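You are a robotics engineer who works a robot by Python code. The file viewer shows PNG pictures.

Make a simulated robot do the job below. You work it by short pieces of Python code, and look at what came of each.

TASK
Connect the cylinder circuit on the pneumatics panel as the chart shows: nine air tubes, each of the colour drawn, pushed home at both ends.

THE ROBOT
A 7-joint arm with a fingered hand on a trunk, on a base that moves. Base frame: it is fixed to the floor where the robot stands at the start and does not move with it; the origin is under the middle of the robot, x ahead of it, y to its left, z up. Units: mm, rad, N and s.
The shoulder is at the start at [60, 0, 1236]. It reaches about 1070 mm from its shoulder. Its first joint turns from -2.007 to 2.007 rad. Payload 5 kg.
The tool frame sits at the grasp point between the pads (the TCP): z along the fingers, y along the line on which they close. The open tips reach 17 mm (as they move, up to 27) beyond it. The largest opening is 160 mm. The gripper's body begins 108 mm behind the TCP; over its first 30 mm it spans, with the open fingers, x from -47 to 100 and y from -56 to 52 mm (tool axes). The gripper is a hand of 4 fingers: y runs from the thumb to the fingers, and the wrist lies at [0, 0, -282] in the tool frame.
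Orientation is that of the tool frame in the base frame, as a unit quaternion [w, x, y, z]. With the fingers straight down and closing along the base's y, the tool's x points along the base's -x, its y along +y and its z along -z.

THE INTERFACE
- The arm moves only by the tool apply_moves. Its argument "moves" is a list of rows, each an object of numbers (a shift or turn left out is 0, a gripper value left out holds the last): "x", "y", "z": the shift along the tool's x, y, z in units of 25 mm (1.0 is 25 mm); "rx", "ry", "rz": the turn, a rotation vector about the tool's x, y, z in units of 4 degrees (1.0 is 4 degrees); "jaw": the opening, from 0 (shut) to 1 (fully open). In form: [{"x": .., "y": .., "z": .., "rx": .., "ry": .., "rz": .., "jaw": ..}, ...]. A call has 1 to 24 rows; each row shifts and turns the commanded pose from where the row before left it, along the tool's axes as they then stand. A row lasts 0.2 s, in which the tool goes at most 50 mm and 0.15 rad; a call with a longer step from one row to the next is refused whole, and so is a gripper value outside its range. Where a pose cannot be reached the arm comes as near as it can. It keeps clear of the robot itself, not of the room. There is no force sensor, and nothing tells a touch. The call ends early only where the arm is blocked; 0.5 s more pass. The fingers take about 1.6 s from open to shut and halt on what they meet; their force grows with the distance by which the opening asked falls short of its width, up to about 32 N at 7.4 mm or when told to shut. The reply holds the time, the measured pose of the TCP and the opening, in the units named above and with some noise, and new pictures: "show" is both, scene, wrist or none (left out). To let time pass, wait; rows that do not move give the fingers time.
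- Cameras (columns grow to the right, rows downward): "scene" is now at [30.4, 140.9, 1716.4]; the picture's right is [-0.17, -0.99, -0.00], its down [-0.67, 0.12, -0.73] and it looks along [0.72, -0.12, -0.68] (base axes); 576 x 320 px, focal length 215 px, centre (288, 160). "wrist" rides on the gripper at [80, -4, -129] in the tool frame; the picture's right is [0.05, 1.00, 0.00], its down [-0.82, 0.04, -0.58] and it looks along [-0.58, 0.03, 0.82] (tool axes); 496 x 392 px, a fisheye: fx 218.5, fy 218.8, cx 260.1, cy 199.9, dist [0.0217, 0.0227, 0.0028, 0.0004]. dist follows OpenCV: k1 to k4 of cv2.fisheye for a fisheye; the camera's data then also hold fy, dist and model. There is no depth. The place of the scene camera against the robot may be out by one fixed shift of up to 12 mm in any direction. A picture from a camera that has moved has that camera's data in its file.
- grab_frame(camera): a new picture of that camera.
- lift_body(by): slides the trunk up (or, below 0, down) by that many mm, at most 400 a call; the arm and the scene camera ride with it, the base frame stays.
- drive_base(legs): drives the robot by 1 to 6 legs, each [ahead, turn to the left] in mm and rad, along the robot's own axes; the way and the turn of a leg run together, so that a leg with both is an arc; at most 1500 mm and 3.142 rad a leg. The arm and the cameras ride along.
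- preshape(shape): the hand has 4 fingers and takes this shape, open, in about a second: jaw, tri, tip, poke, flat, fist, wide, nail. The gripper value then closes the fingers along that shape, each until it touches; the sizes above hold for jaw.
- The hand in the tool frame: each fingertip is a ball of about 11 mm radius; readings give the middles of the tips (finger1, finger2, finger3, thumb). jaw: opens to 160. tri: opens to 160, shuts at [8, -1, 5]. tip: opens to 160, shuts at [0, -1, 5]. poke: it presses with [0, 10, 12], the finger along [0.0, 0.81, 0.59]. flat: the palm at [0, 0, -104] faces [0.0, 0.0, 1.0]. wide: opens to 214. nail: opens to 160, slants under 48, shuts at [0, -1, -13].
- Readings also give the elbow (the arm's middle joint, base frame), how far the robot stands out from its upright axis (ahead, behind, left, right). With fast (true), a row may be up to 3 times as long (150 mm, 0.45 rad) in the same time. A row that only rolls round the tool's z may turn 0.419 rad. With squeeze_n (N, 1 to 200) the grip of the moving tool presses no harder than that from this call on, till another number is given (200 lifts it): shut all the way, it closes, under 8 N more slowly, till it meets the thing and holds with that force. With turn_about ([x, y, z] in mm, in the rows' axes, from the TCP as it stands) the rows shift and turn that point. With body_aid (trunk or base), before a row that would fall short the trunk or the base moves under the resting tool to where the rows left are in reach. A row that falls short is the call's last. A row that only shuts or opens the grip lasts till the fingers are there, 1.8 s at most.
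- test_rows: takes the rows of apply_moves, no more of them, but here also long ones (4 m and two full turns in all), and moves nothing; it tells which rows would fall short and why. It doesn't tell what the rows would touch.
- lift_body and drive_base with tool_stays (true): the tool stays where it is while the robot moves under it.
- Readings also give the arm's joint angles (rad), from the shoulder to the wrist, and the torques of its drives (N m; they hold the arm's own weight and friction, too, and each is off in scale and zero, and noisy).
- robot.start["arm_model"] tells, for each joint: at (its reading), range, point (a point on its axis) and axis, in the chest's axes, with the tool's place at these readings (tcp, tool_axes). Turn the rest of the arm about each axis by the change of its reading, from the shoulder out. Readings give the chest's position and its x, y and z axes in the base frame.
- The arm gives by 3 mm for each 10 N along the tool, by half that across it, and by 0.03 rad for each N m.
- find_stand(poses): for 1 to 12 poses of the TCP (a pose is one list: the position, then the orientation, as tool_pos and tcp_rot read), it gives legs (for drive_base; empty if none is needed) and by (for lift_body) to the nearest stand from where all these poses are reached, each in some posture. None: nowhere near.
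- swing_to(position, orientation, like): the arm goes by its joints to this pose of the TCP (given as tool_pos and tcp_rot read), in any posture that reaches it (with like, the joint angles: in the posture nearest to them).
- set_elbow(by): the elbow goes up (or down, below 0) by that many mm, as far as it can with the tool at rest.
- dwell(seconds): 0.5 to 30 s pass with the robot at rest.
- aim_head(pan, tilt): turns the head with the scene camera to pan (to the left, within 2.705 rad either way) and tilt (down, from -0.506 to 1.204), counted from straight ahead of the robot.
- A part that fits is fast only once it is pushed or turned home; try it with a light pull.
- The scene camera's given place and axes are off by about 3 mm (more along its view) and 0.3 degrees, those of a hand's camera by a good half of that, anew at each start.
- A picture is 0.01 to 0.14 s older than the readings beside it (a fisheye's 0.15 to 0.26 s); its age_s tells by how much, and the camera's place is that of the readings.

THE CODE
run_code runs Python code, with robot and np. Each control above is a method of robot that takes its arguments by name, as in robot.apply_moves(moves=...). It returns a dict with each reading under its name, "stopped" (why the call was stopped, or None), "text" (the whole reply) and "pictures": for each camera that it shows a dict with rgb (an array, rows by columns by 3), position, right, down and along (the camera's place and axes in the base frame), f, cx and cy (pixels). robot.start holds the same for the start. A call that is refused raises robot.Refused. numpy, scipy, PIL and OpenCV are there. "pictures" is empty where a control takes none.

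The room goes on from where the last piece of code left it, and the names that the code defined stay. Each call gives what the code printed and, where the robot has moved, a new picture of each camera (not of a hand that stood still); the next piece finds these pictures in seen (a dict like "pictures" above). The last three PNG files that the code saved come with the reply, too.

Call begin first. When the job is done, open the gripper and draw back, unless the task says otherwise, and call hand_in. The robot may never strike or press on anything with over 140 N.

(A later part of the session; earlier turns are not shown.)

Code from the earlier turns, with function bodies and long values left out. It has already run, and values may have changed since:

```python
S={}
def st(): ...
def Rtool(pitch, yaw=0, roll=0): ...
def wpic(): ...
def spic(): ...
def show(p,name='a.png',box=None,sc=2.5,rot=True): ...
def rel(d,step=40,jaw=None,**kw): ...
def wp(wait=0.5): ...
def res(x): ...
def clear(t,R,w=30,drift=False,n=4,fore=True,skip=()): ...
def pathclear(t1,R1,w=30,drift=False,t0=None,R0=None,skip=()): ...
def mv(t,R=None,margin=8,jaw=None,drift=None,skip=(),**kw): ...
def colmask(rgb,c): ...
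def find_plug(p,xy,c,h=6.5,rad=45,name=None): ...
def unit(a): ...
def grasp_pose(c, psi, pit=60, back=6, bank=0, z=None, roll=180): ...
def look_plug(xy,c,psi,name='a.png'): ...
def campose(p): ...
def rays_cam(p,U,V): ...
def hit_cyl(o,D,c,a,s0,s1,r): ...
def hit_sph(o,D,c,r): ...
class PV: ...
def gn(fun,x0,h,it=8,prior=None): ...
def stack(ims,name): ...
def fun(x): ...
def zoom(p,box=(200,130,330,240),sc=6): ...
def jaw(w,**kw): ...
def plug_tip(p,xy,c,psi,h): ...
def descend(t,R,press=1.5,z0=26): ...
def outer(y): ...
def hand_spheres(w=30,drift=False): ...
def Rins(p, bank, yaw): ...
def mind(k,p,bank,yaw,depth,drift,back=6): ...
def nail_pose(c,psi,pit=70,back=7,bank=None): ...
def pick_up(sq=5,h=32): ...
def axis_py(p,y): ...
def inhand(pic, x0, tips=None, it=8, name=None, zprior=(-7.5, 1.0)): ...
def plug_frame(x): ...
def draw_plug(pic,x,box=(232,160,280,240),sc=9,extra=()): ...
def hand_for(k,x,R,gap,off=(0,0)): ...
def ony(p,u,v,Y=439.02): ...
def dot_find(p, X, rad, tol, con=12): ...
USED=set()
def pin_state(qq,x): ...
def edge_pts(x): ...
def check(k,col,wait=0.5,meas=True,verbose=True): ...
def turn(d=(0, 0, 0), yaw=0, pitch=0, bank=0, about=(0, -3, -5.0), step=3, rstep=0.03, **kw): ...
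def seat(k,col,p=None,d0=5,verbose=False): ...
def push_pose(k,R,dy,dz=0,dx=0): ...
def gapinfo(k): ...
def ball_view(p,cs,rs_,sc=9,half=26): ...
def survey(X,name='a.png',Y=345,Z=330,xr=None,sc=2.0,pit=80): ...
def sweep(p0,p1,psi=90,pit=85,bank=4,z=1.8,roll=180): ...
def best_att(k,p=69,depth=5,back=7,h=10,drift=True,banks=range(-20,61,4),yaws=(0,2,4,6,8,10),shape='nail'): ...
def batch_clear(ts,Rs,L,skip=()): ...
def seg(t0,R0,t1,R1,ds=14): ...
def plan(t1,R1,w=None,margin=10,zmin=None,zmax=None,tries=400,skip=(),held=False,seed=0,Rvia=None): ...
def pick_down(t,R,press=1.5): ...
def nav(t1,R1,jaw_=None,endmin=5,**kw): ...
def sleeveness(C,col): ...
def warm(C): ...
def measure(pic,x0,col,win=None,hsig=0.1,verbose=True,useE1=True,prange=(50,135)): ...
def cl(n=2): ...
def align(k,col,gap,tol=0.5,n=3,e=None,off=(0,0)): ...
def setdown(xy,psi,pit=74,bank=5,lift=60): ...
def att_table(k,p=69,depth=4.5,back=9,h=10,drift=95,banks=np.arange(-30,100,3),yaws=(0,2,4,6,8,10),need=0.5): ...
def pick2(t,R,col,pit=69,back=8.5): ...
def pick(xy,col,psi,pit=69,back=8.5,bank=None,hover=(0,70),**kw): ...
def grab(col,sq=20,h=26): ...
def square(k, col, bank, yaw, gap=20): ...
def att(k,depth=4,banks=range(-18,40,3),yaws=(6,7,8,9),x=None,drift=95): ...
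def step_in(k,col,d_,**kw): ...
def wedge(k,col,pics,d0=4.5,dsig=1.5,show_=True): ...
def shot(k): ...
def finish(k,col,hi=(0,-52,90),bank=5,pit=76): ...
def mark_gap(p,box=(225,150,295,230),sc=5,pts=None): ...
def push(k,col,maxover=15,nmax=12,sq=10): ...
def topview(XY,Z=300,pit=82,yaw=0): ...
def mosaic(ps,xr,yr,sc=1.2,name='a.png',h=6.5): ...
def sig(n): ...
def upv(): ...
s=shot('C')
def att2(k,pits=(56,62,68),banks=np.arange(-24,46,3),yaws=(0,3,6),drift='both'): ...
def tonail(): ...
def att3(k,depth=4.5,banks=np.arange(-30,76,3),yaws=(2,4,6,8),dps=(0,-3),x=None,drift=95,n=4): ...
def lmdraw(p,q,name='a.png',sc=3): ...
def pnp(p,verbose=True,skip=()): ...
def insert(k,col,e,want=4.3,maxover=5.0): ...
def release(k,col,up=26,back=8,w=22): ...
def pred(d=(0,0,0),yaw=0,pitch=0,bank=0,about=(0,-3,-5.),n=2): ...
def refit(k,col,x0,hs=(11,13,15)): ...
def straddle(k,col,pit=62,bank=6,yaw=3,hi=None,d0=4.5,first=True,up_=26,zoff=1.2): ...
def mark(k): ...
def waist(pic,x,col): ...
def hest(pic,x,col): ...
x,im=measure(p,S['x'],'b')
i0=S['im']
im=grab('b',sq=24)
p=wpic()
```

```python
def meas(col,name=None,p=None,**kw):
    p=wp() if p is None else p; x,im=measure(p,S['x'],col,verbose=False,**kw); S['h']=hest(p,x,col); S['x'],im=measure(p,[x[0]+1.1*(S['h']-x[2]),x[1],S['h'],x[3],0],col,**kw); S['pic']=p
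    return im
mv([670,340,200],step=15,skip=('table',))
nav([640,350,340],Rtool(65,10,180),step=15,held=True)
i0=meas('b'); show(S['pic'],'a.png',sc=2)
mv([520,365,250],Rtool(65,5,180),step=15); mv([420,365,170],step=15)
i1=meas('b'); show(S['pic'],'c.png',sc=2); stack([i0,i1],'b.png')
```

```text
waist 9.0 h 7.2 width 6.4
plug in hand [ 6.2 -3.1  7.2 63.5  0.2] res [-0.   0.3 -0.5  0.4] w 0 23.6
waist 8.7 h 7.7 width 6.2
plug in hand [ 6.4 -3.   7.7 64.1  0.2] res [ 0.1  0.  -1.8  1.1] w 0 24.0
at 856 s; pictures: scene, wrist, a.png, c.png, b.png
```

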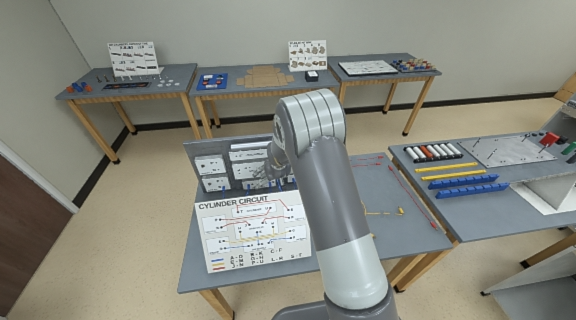

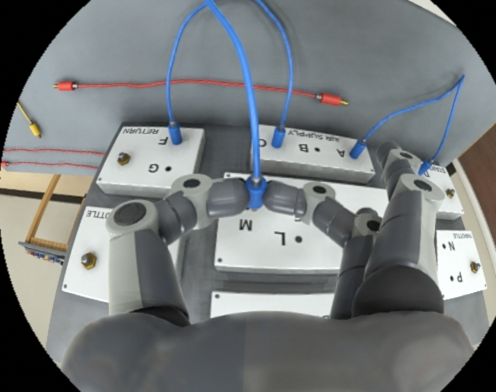

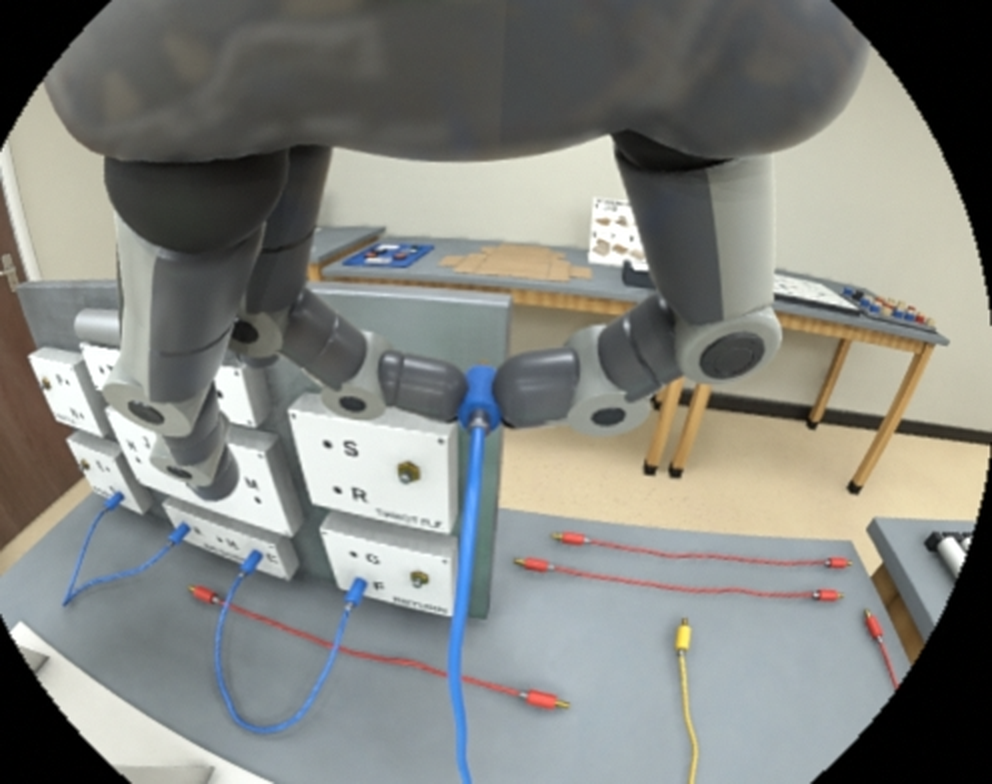

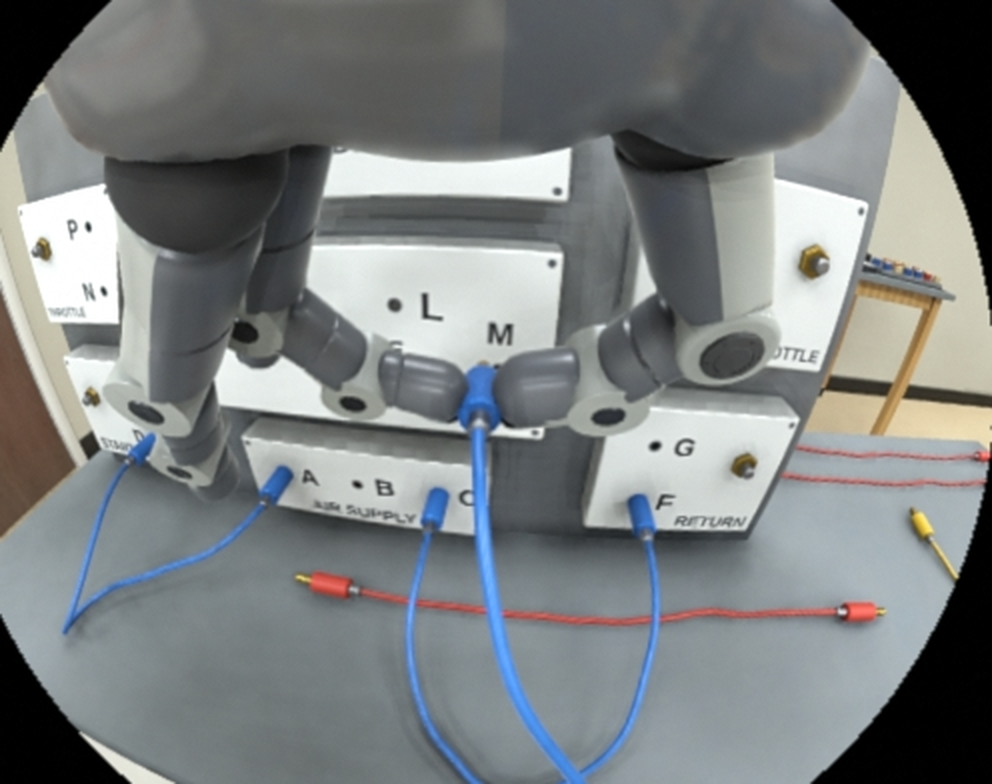

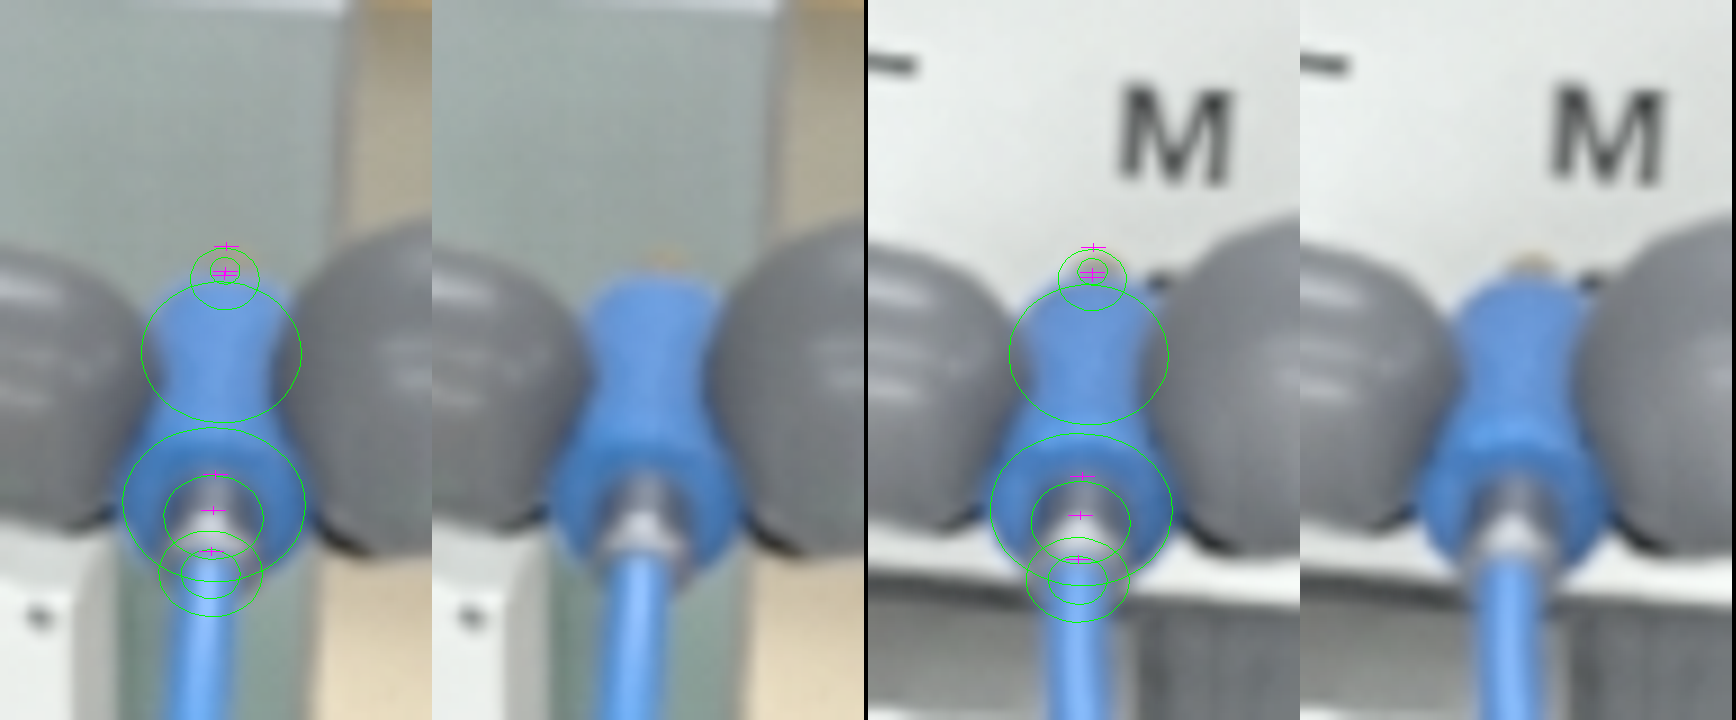

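```python
att3('B',banks=np.arange(-24,30,2),yaws=(6,8,10),dps=(0,2))
x=S['x']; R=Rins(x[3],-9,7); print(clear(hand_for('B',x,R,30),R,6,True))
nav(hand_for('B',x,R,30)+[0,0,45],R,step=15,held=True)
e,ax=square('B','b',-9,7,gap=28); print(cl(4)); show(S['pic'],'a.png',sc=2); stack([S['im']],'b.png'); _=pnp(S['pic'])
```

```text
B dp 0 yaw 6 [(-10, 0.9), (-8, 0.0), (-12, -0.3), (-6, -1.5)] [(0.9, 'f2', 'plugA'), (1.0, 'f2', 'ferA')]
B dp 0 yaw 8 [(-12, 1.5), (-10, 1.0), (-14, 0.1), (-8, -0.6)] [(1.5, 'f2', 'ferA'), (2.0, 'f3', 'air')]
B dp 0 yaw 10 [(-12, 2.3), (-14, 0.6), (-10, 0.6), (-8, -1.0)] [(2.3, 'th', 'plugC'), (3.4, 'f1', 'table')]
B dp 2 yaw 6 [(-10, 0.7), (-8, 0.7), (-12, 0.1), (-6, -0.5)] [(0.7, 'f2', 'plugA'), (0.7, 'f3', 'air')]
B dp 2 yaw 8 [(-10, 2.1), (-12, 1.8), (-14, 0.5), (-8, 0.5)] [(2.1, 'th', 'plugC'), (2.3, 'f3', 'air')]
B dp 2 yaw 10 [(-12, 3.5), (-14, 2.4), (-10, 1.8), (-8, 0.1)] [(3.5, 'th', 'plugC'), (3.6, 'f2', 'ferA')]
[(7.2, 'f1', 'table'), (17.0, 'th', 'ferC'), (21.3, 'th', 'plugC'), (21.7, 'wrist', 'chart')]
  tip-port [ -1.46 -27.81  -2.24] axis yaw,up [ 7.2 -1.1] (6.0, [[30, 94, 4], [1, 13, -11], [-30, 95, 4], [0, -17, -14]]) [-3.73, -30.43, -5.63, -8.78, 0.39, -1.08, -0.09]
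[(5.3, 'f1', 'table'), (13.9, 'th', 'ferC'), (18.1, 'th', 'plugC'), (21.5, 'f2', 'ferA')]
pnp [ 0.4 -0.2 -3.7] {'B': 0.0, 'G': 0.1, 'K': 0.2, 'R': 0.1, 'ret01': 0.3, 'air01': 0.3, 'air10': 0.4}
at 863 s; pictures: scene, wrist, a.png, b.png
```

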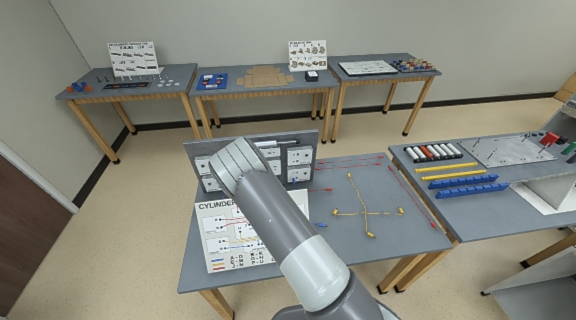

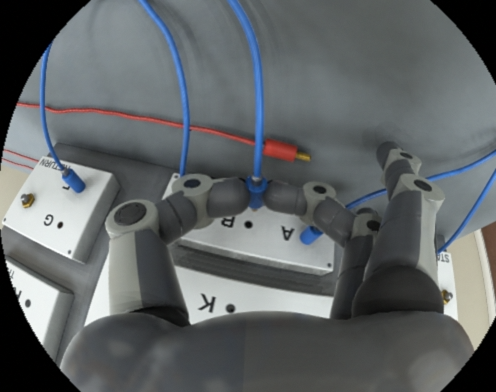

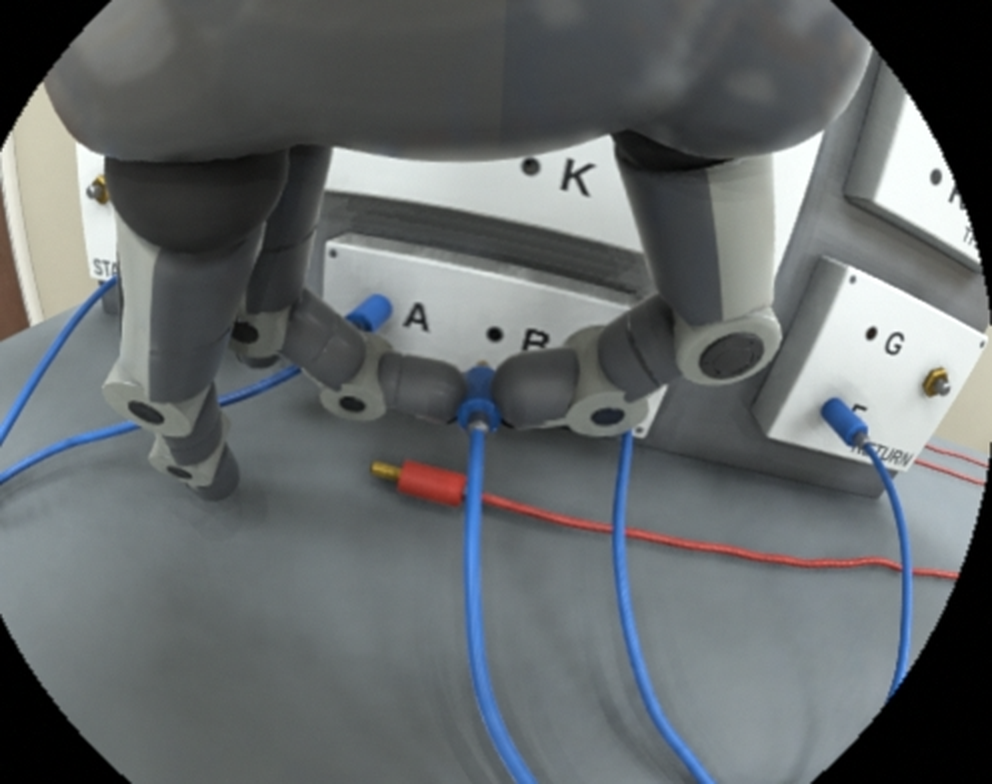

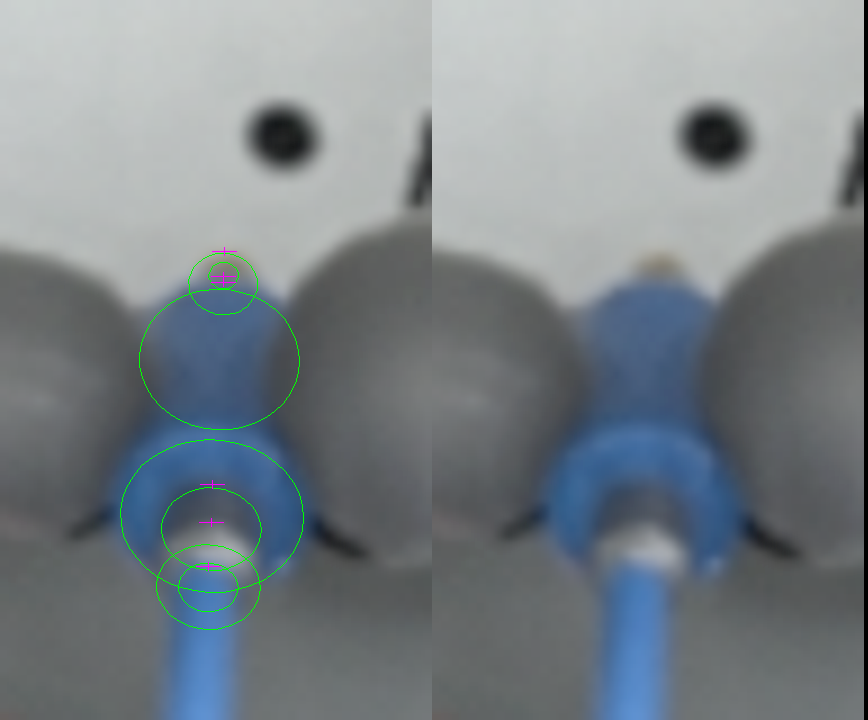

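```python
turn([1.4,4,2.4],bank=-1.5,yaw=0.5,pitch=1)
i0=meas('b')
e,ax=align('B','b',15)
ims=insert('B','b',e); stack(ims,'b.png')
```

```text
waist 7.3 h 10.5 width 6.0
plug in hand [ 9.5 -2.9 10.5 65.3  0.1] res [ 0.3 -0.5 -1.2  1. ] w 0 24.2
  tip-port [ -0.17 -19.25  -2.67] axis yaw,up [ 7.3 -1.2] (6.0, [[30, 94, 4], [1, 13, -11], [-30, 95, 4], [0, -17, -14]]) [-4.75, -30.25, -5.69, -8.26, 0.29, -0.99, 0.0]
  tip-port [  0.3  -14.45   0.19] axis yaw,up [ 7.4 -1.2] (6.0, [[30, 94, 4], [1, 13, -11], [-30, 95, 4], [0, -17, -14]]) [-4.85, -30.15, -5.48, -8.45, 0.35, -1.03, -0.04]
x [ 9.7 -2.9 10.5 65.2  0.2] [(9.3, 'f1', 'table'), (10.7, 'th', 'ferC')]
[-0.2 -6.  -0.1]
[ 0.  -1.3  0.3]
[ 0.3  1.8 -0.4] ov-0.5 j6 0.1 j4 0.2 w5.5 (4.1, 'th', 'plugC') yw0
[-0.1  4.   0.4] ov-0.2 j6 0.0 j4 -0.9 w5.5 (3.3, 'f2', 'ferA') yw0
[-0.6  6.   0.4] ov0.5 j6 -0.3 j4 -0.9 w3.3 (3.4, 'f2', 'ferA') yw0
[ 9.7 -2.9 10.5 65.2  0.2] [ 9.1 -2.7 10.5 63.   0.1]
at 875 s; pictures: scene, wrist, b.png
```

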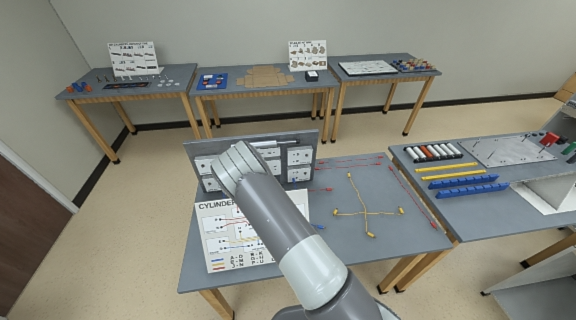

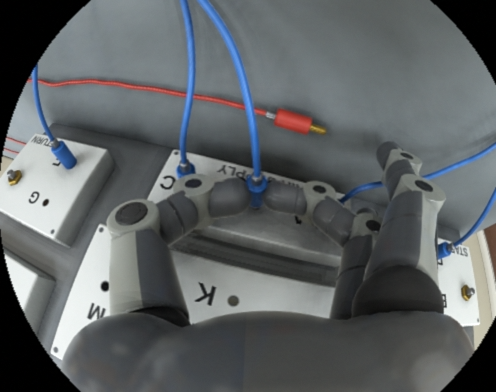

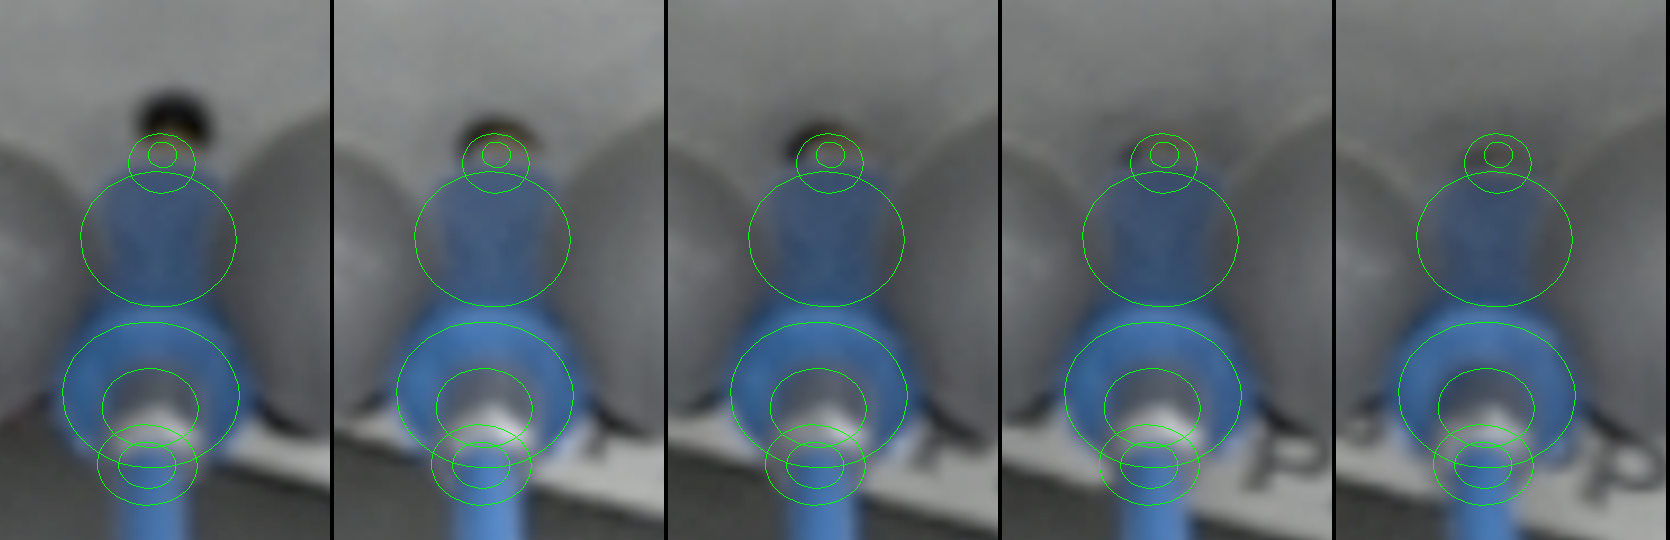

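```python
im=refit('B','b',[9.1,-2.7,10.5,63,0],hs=(7,8,9,10,11)); print(S['r']['fingertips']); stack([im],'b.png')
```

```text
7 [ 3.1 -2.8  7.  61.1  0.4] tip [-0.1 -1.2  1.8] at face [-0.2  0.   1.7] [ 7.  -5.3]
8 [ 4.9 -2.8  8.  61.7  0.3] tip [-0.2  0.7  1. ] at face [-0.1  0.   1.1] [ 7.  -4.7]
9 [ 6.7 -2.7  9.  62.2  0.3] tip [-0.2  2.4  0.2] at face [0.1 0.  0.3] [ 7.  -4.2]
10 [ 8.3 -2.7 10.  62.9  0.3] tip [-0.3  4.1 -0.5] at face [ 0.2  0.  -0.3] [ 7.1 -3.5]
11 [ 9.8 -2.7 11.  63.4  0.2] tip [-0.4  5.8 -1.3] at face [ 0.3  0.  -0.9] [ 7.2 -3. ]
[-2.92, -32.49, -8.04, -10.0, 0.21, -1.53, 0.03] 3.3 [(3.4, 'f2', 'ferA'), (3.7, 'f3', 'air')]
[[30.0, 94.5, 3.9], [-0.2, 12.0, -10.6], [-29.9, 95.4, 4.3], [0.6, -18.0, -14.0]]
at 875 s; pictures: b.png
```

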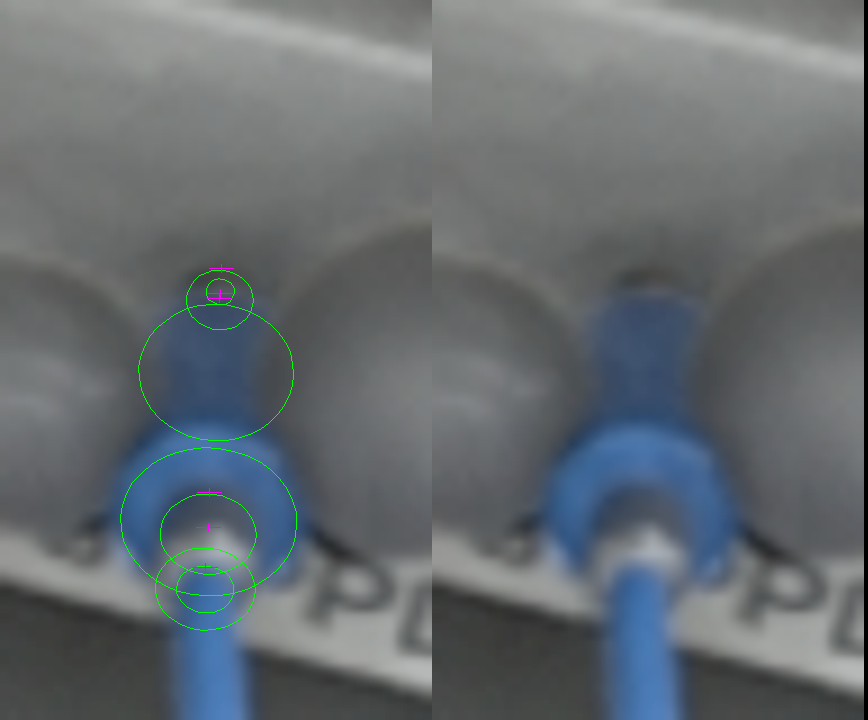

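```python
turn([0,2.6,-1.2],step=1.5); shot('B'); im=refit('B','b',[7.5,-2.7,9.5,63,0],hs=(8,9,10,11)); ims=[im[:,432:]]
turn([0,1.8,-0.3],step=1.5); shot('B'); im=refit('B','b',[7.5,-2.7,9.5,63,0],hs=(8,9,10,11)); stack(ims+[im],'b.png')
```

```text
8 [ 4.4 -2.8  8.  62.9  0.3] tip [-0.4  1.   1.1] at face [-0.2  0.   1.1] [ 7.2 -3.4]
9 [ 6.  -2.7  9.  63.5  0.3] tip [-0.4  2.7  0.3] at face [-0.1  0.   0.5] [ 7.3 -2.8]
10 [ 7.6 -2.7 10.  64.1  0.2] tip [-0.5  4.3 -0.4] at face [ 0.   0.  -0.2] [ 7.3 -2.2]
11 [ 9.1 -2.7 11.  64.7  0.2] tip [-0.6  5.9 -1.1] at face [ 0.2  0.  -0.9] [ 7.4 -1.7]
[-2.56, -31.15, -7.15, -11.0, 0.26, -2.02, 0.09] 3.3 [(3.0, 'f2', 'ferA'), (3.4, 'f2', 'plugA')]
8 [ 3.3 -2.9  8.  64.2  0.4] tip [-0.5  1.6  1.1] at face [-0.3  0.   1.2] [ 7.6 -2.2]
9 [ 4.9 -2.9  9.  65.   0.4] tip [-0.6  3.3  0.5] at face [-0.2  0.   0.6] [ 7.7 -1.5]
10 [ 6.3 -2.8 10.  65.6  0.3] tip [-0.7  4.9 -0.2] at face [-0.1  0.  -0.1] [ 7.8 -0.9]
11 [ 7.8 -2.8 11.  66.2  0.3] tip [-0.8  6.4 -0.8] at face [ 0.1  0.  -0.8] [ 7.9 -0.3]
[-0.95, -32.93, -9.01, -11.04, 0.12, -2.29, 0.02] 3.1 [(2.4, 'f2', 'plugA'), (2.5, 'f2', 'ferA')]
at 877 s; pictures: scene, wrist, b.png
```

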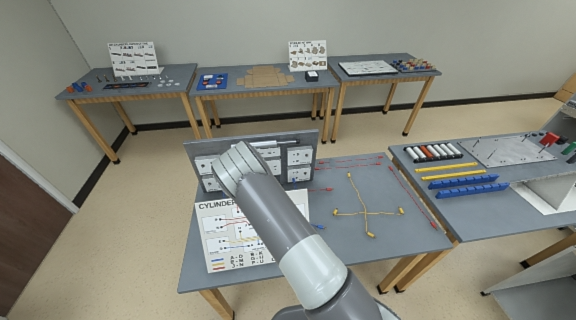

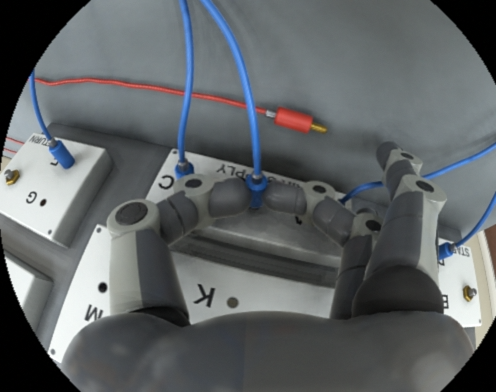

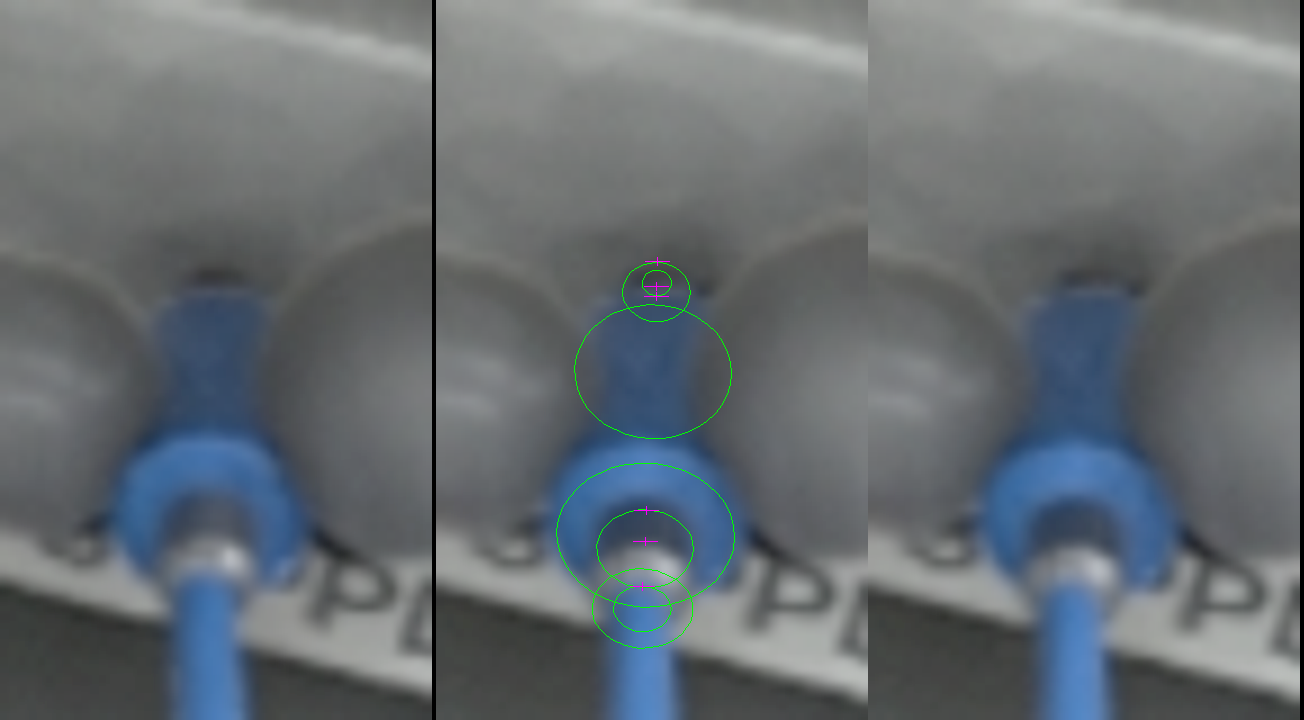

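```python
print(pred([0,-2.5,0]))
turn([0,-2.5,0],step=2); jaw(12.5); S['drift']=False; robot.dwell(seconds=0.3)
turn(upv()*6+[0,-1,0],step=3); turn(upv()*22+[0,-7,0],step=6); s=shot('B'); z,m=wedge('B','b',[s],d0=4.5,dsig=3); stack(S['wim'],'b.png'); show(S['pic'],'a.png',sc=2)
```

```text
[(3.0, 'f2', 'ferA'), (3.7, 'th', 'plugC')]
Traceback (most recent call last):
  File "code143", line 2, in <module>
    turn([0,-2.5,0],step=2); jaw(12.5); S['drift']=False; robot.dwell(seconds=0.3)
                                                          ~~~~~~~~~~~^^^^^^^^^^^^^
Refused: 0.3 is not a number from 0.5 to 30
at 879 s; pictures: scene, wrist
```

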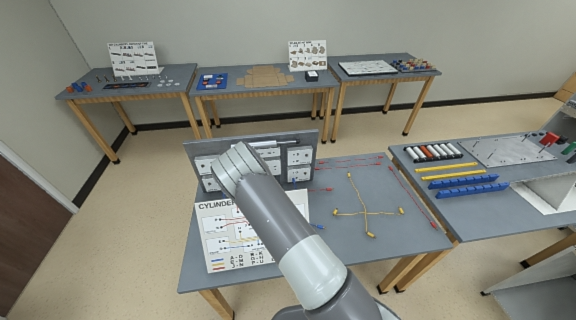

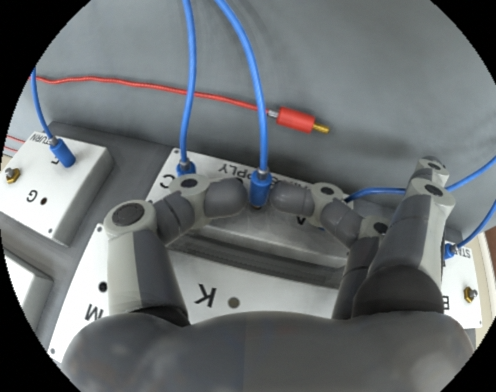

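```python
turn(upv()*6+[0,-1,0],step=3); turn(upv()*22+[0,-7,0],step=6); s=shot('B'); z,m=wedge('B','b',[s],d0=4.5,dsig=3); stack(S['wim'],'b.png'); show(S['pic'],'a.png',sc=2)
```

```text
wedge B d,dx,dz [ 4.6  3.4 -2.2] misfit 0.02
at 882 s; pictures: scene, wrist, b.png, a.png
```

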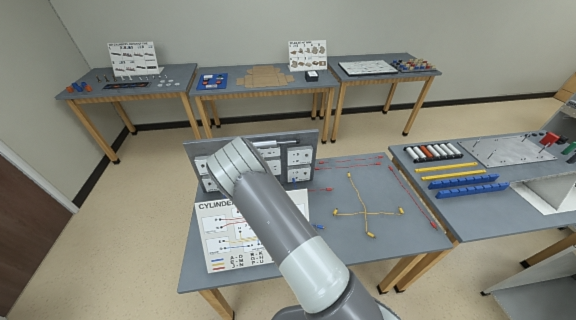

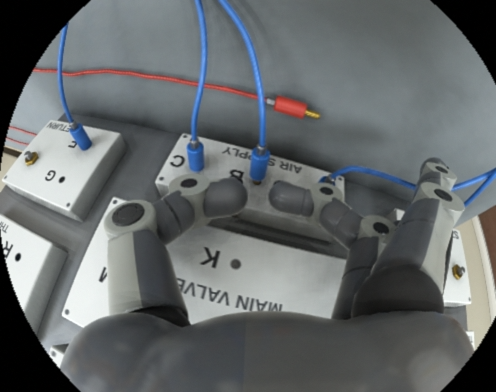

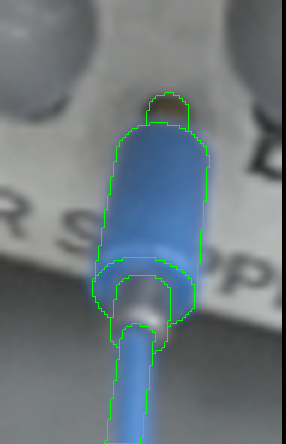

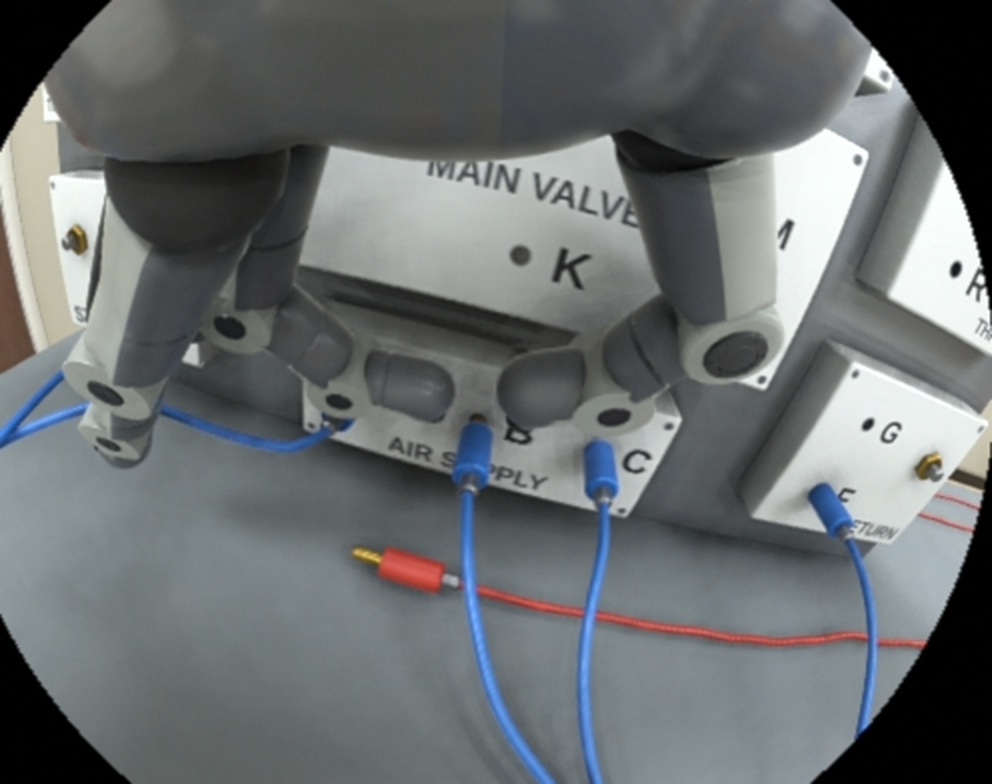

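```python
ims=straddle('B','b',pit=63,bank=-4,yaw=3,d0=4.6); stack(ims,'b.png'); show(S['pic'],'a.png',sc=2)
```

```text
wedge B d,dx,dz [ 4.5  3.5 -2.3] misfit 0.03
wedge B d,dx,dz [ 4.5  3.3 -1.4] misfit 0.03
wedge B d,dx,dz [ 4.6  3.2 -1.3] misfit 0.03
gap [  4.6 -45.5  -1.1] want [  4.  -45.5  -0.4] [(12.9, 'thtip', 'ferC'), (14.5, 'thtip', 'plugC')]
at 892 s; pictures: scene, wrist, b.png, a.png
```

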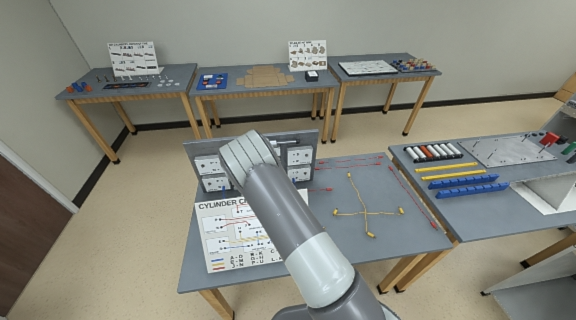

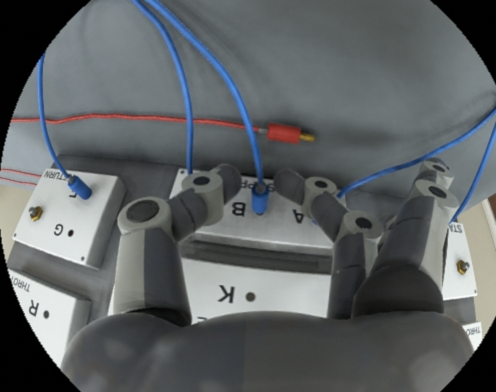

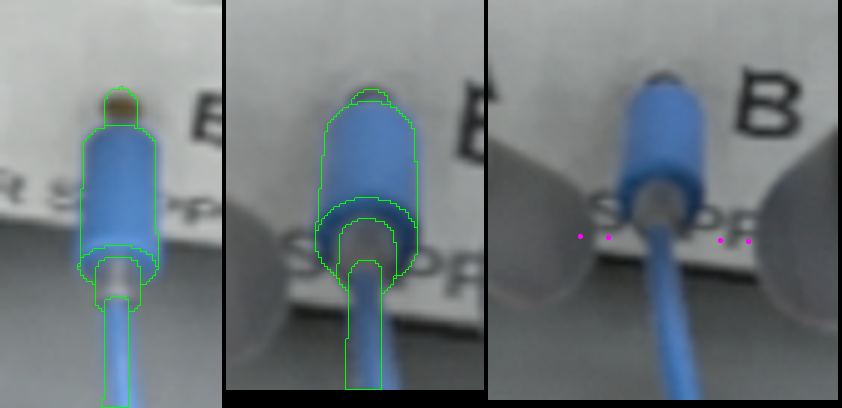

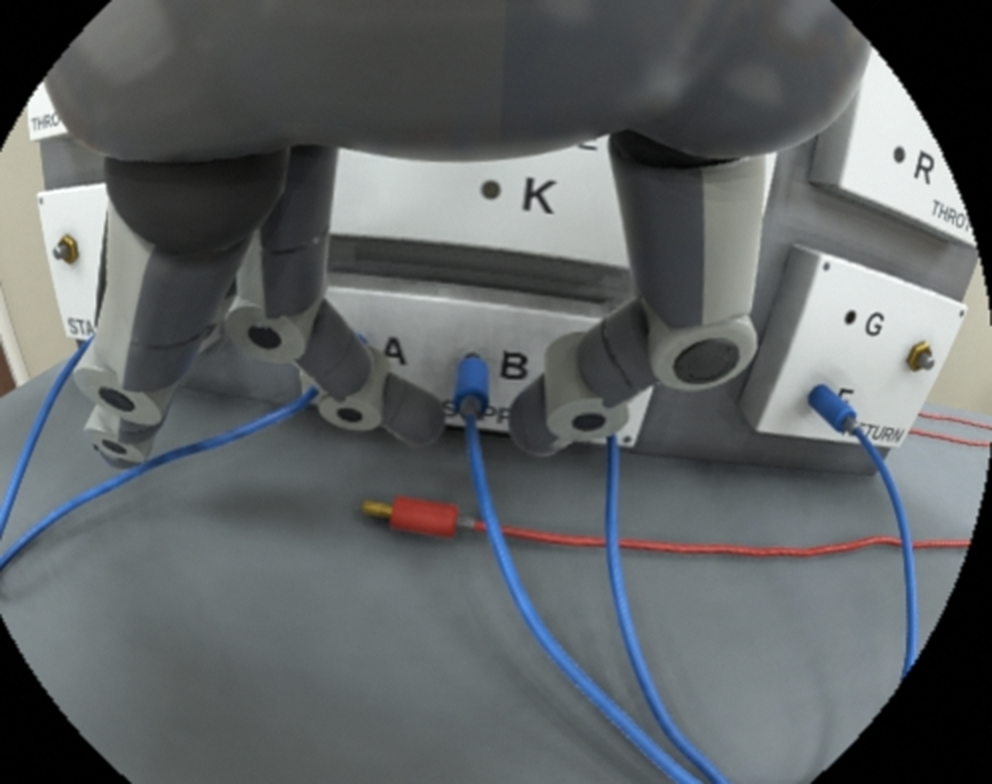

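```python
def home_it(k,col,**kw):
    home,ims=push(k,col)
    if home:
        im=finish(k,col,**kw); ims+= [im]
    stack(ims,'b.png'); print(sorted(USED)); return home
home_it('B','b',bank=3)
```

```text
clamp w 2.7 [  4.4 -45.7  -1.1]
(2.7,-44.8,-0.6) ov2 w3.6 j-1.5 | (0.6,-41.9,-0.3) ov2 w3.5 j-1.6 | (-0.4,-40.4,-0.3) ov4 w3.5 j-2.0 | (-0.3,-38.8,-0.8) ov5 w4.1 j-2.9 | (-0.0,-35.0,0.1) ov4 w4.3 j-2.6 | (-0.2,-34.1,-0.1) ov7 w4.2 j-3.5 | (-0.1,-33.7,-0.4) ov9 w4.9 j-4.5 (5.8, 'f3', 'air')
home
wedge B d,dx,dz [13.6  1.5  0.9] misfit 0.02
seat B depth 13.8 [14.  14.  13.3] view 55
['A', 'B', 'C', 'D', 'F']
at 911 s; pictures: scene, wrist, b.png
```

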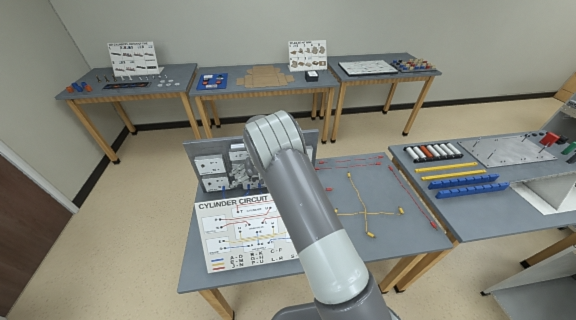

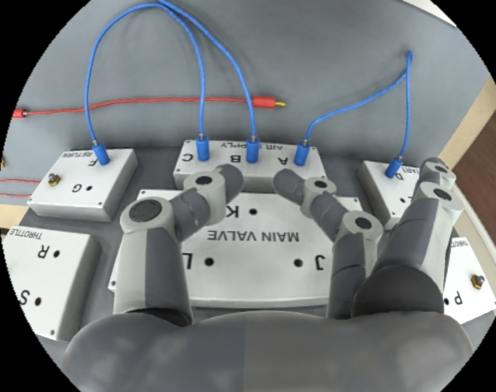

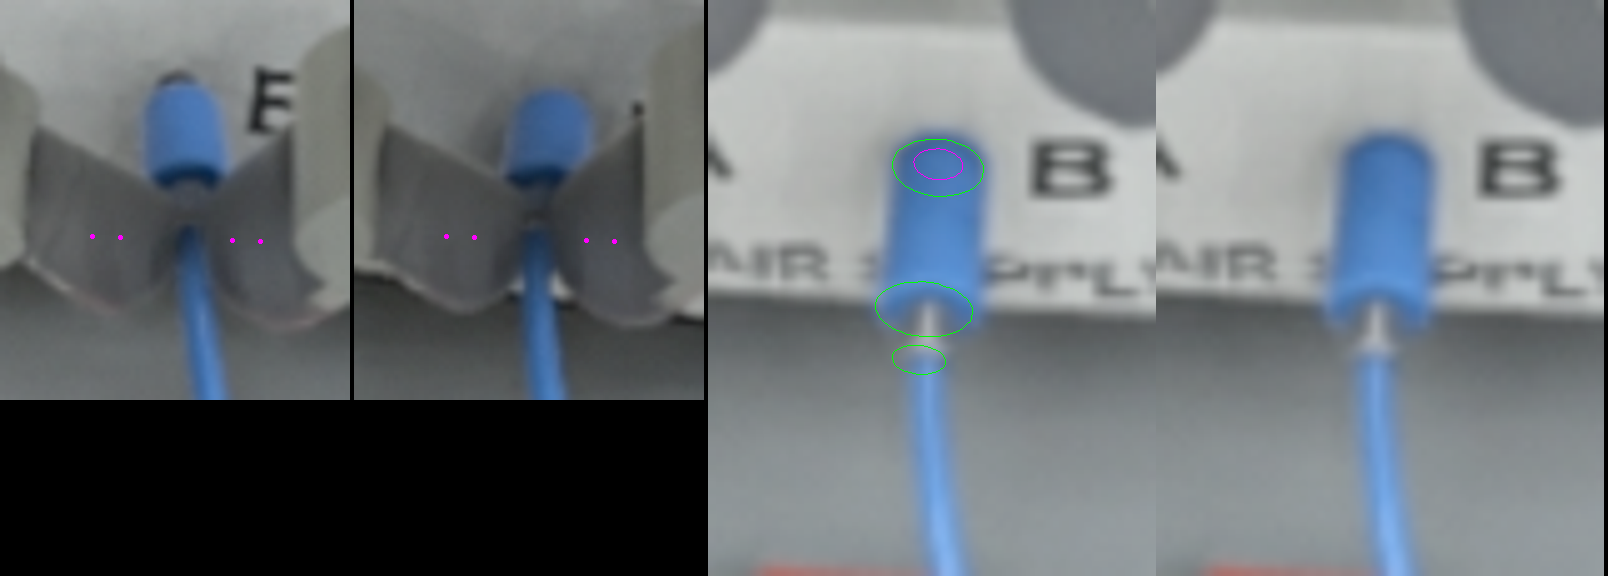

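```python
nav([420,340,230],Rtool(80,0,180)); tonail()
p1=topview((700,230),260); p2=topview((900,300),300); mosaic([p1,p2],(450,1140),(0,620),sc=1.5)
```

```text
go err [-1.307 -3.005 -1.3  ] 0.011
via [[638.0, 271.0, 248.0]]
at 922 s; pictures: scene, wrist, a.png
```

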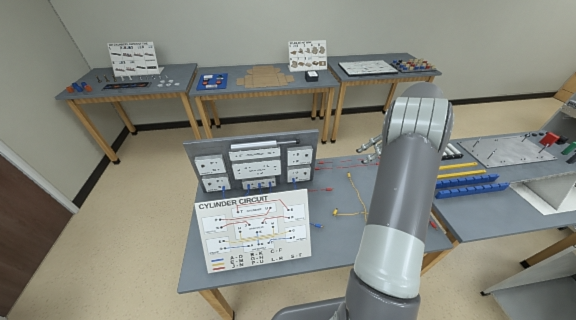

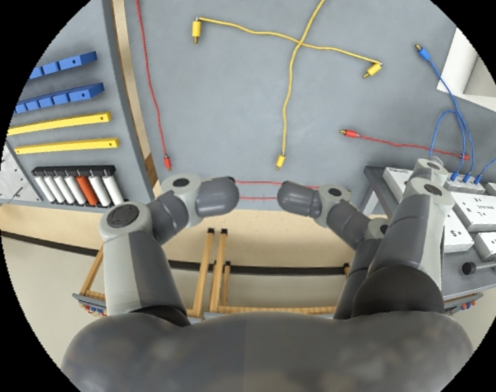

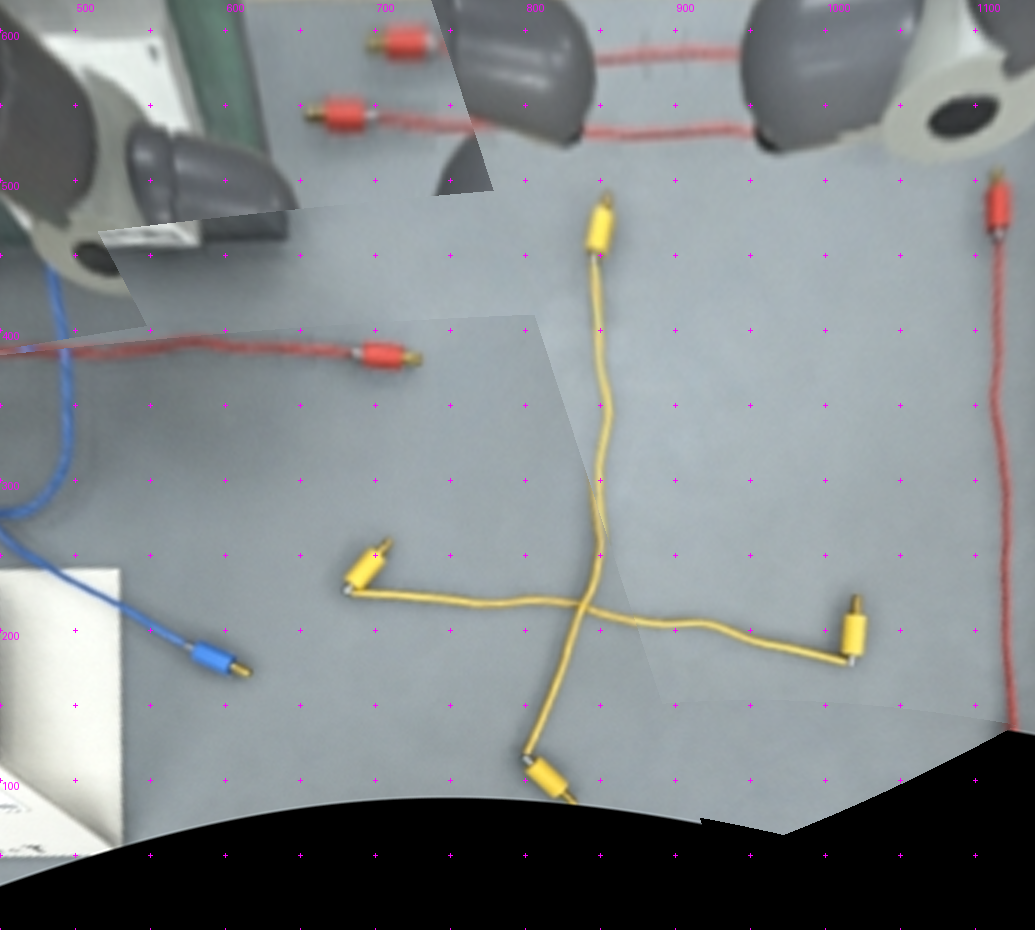

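```python
nav([760,220,200],Rtool(75,-100,180)); nav([640,200,120],Rtool(70,-210,180)); st()
sweep((580,161),(620,231),psi=-120,pit=70,bank=5)
rel([20,10,40]); p=wp(); mosaic([p],(500,800),(100,350),sc=3); show(p,'b.png',sc=2)
```

```text
time 930.4 | tool_pos [1307.0, -22.9, 920.4] | tcp_rot [0.103, 0.784, 0.596, -0.141] | width 24.1 | joint angles [-0.428, 1.246, -1.117, 1.618, 0.536, 1.726, 0.565] | elbow [1101.7, -211.8, 1341.3] | robot x, y, heading [1322.7, -581.2, 1.812] | stands out [691.0, 302.0, 345.0, 345.0] | trunk travel left (down, up) [-844.0, 146.0] |
at 941 s; pictures: scene, wrist, a.png, b.png
```

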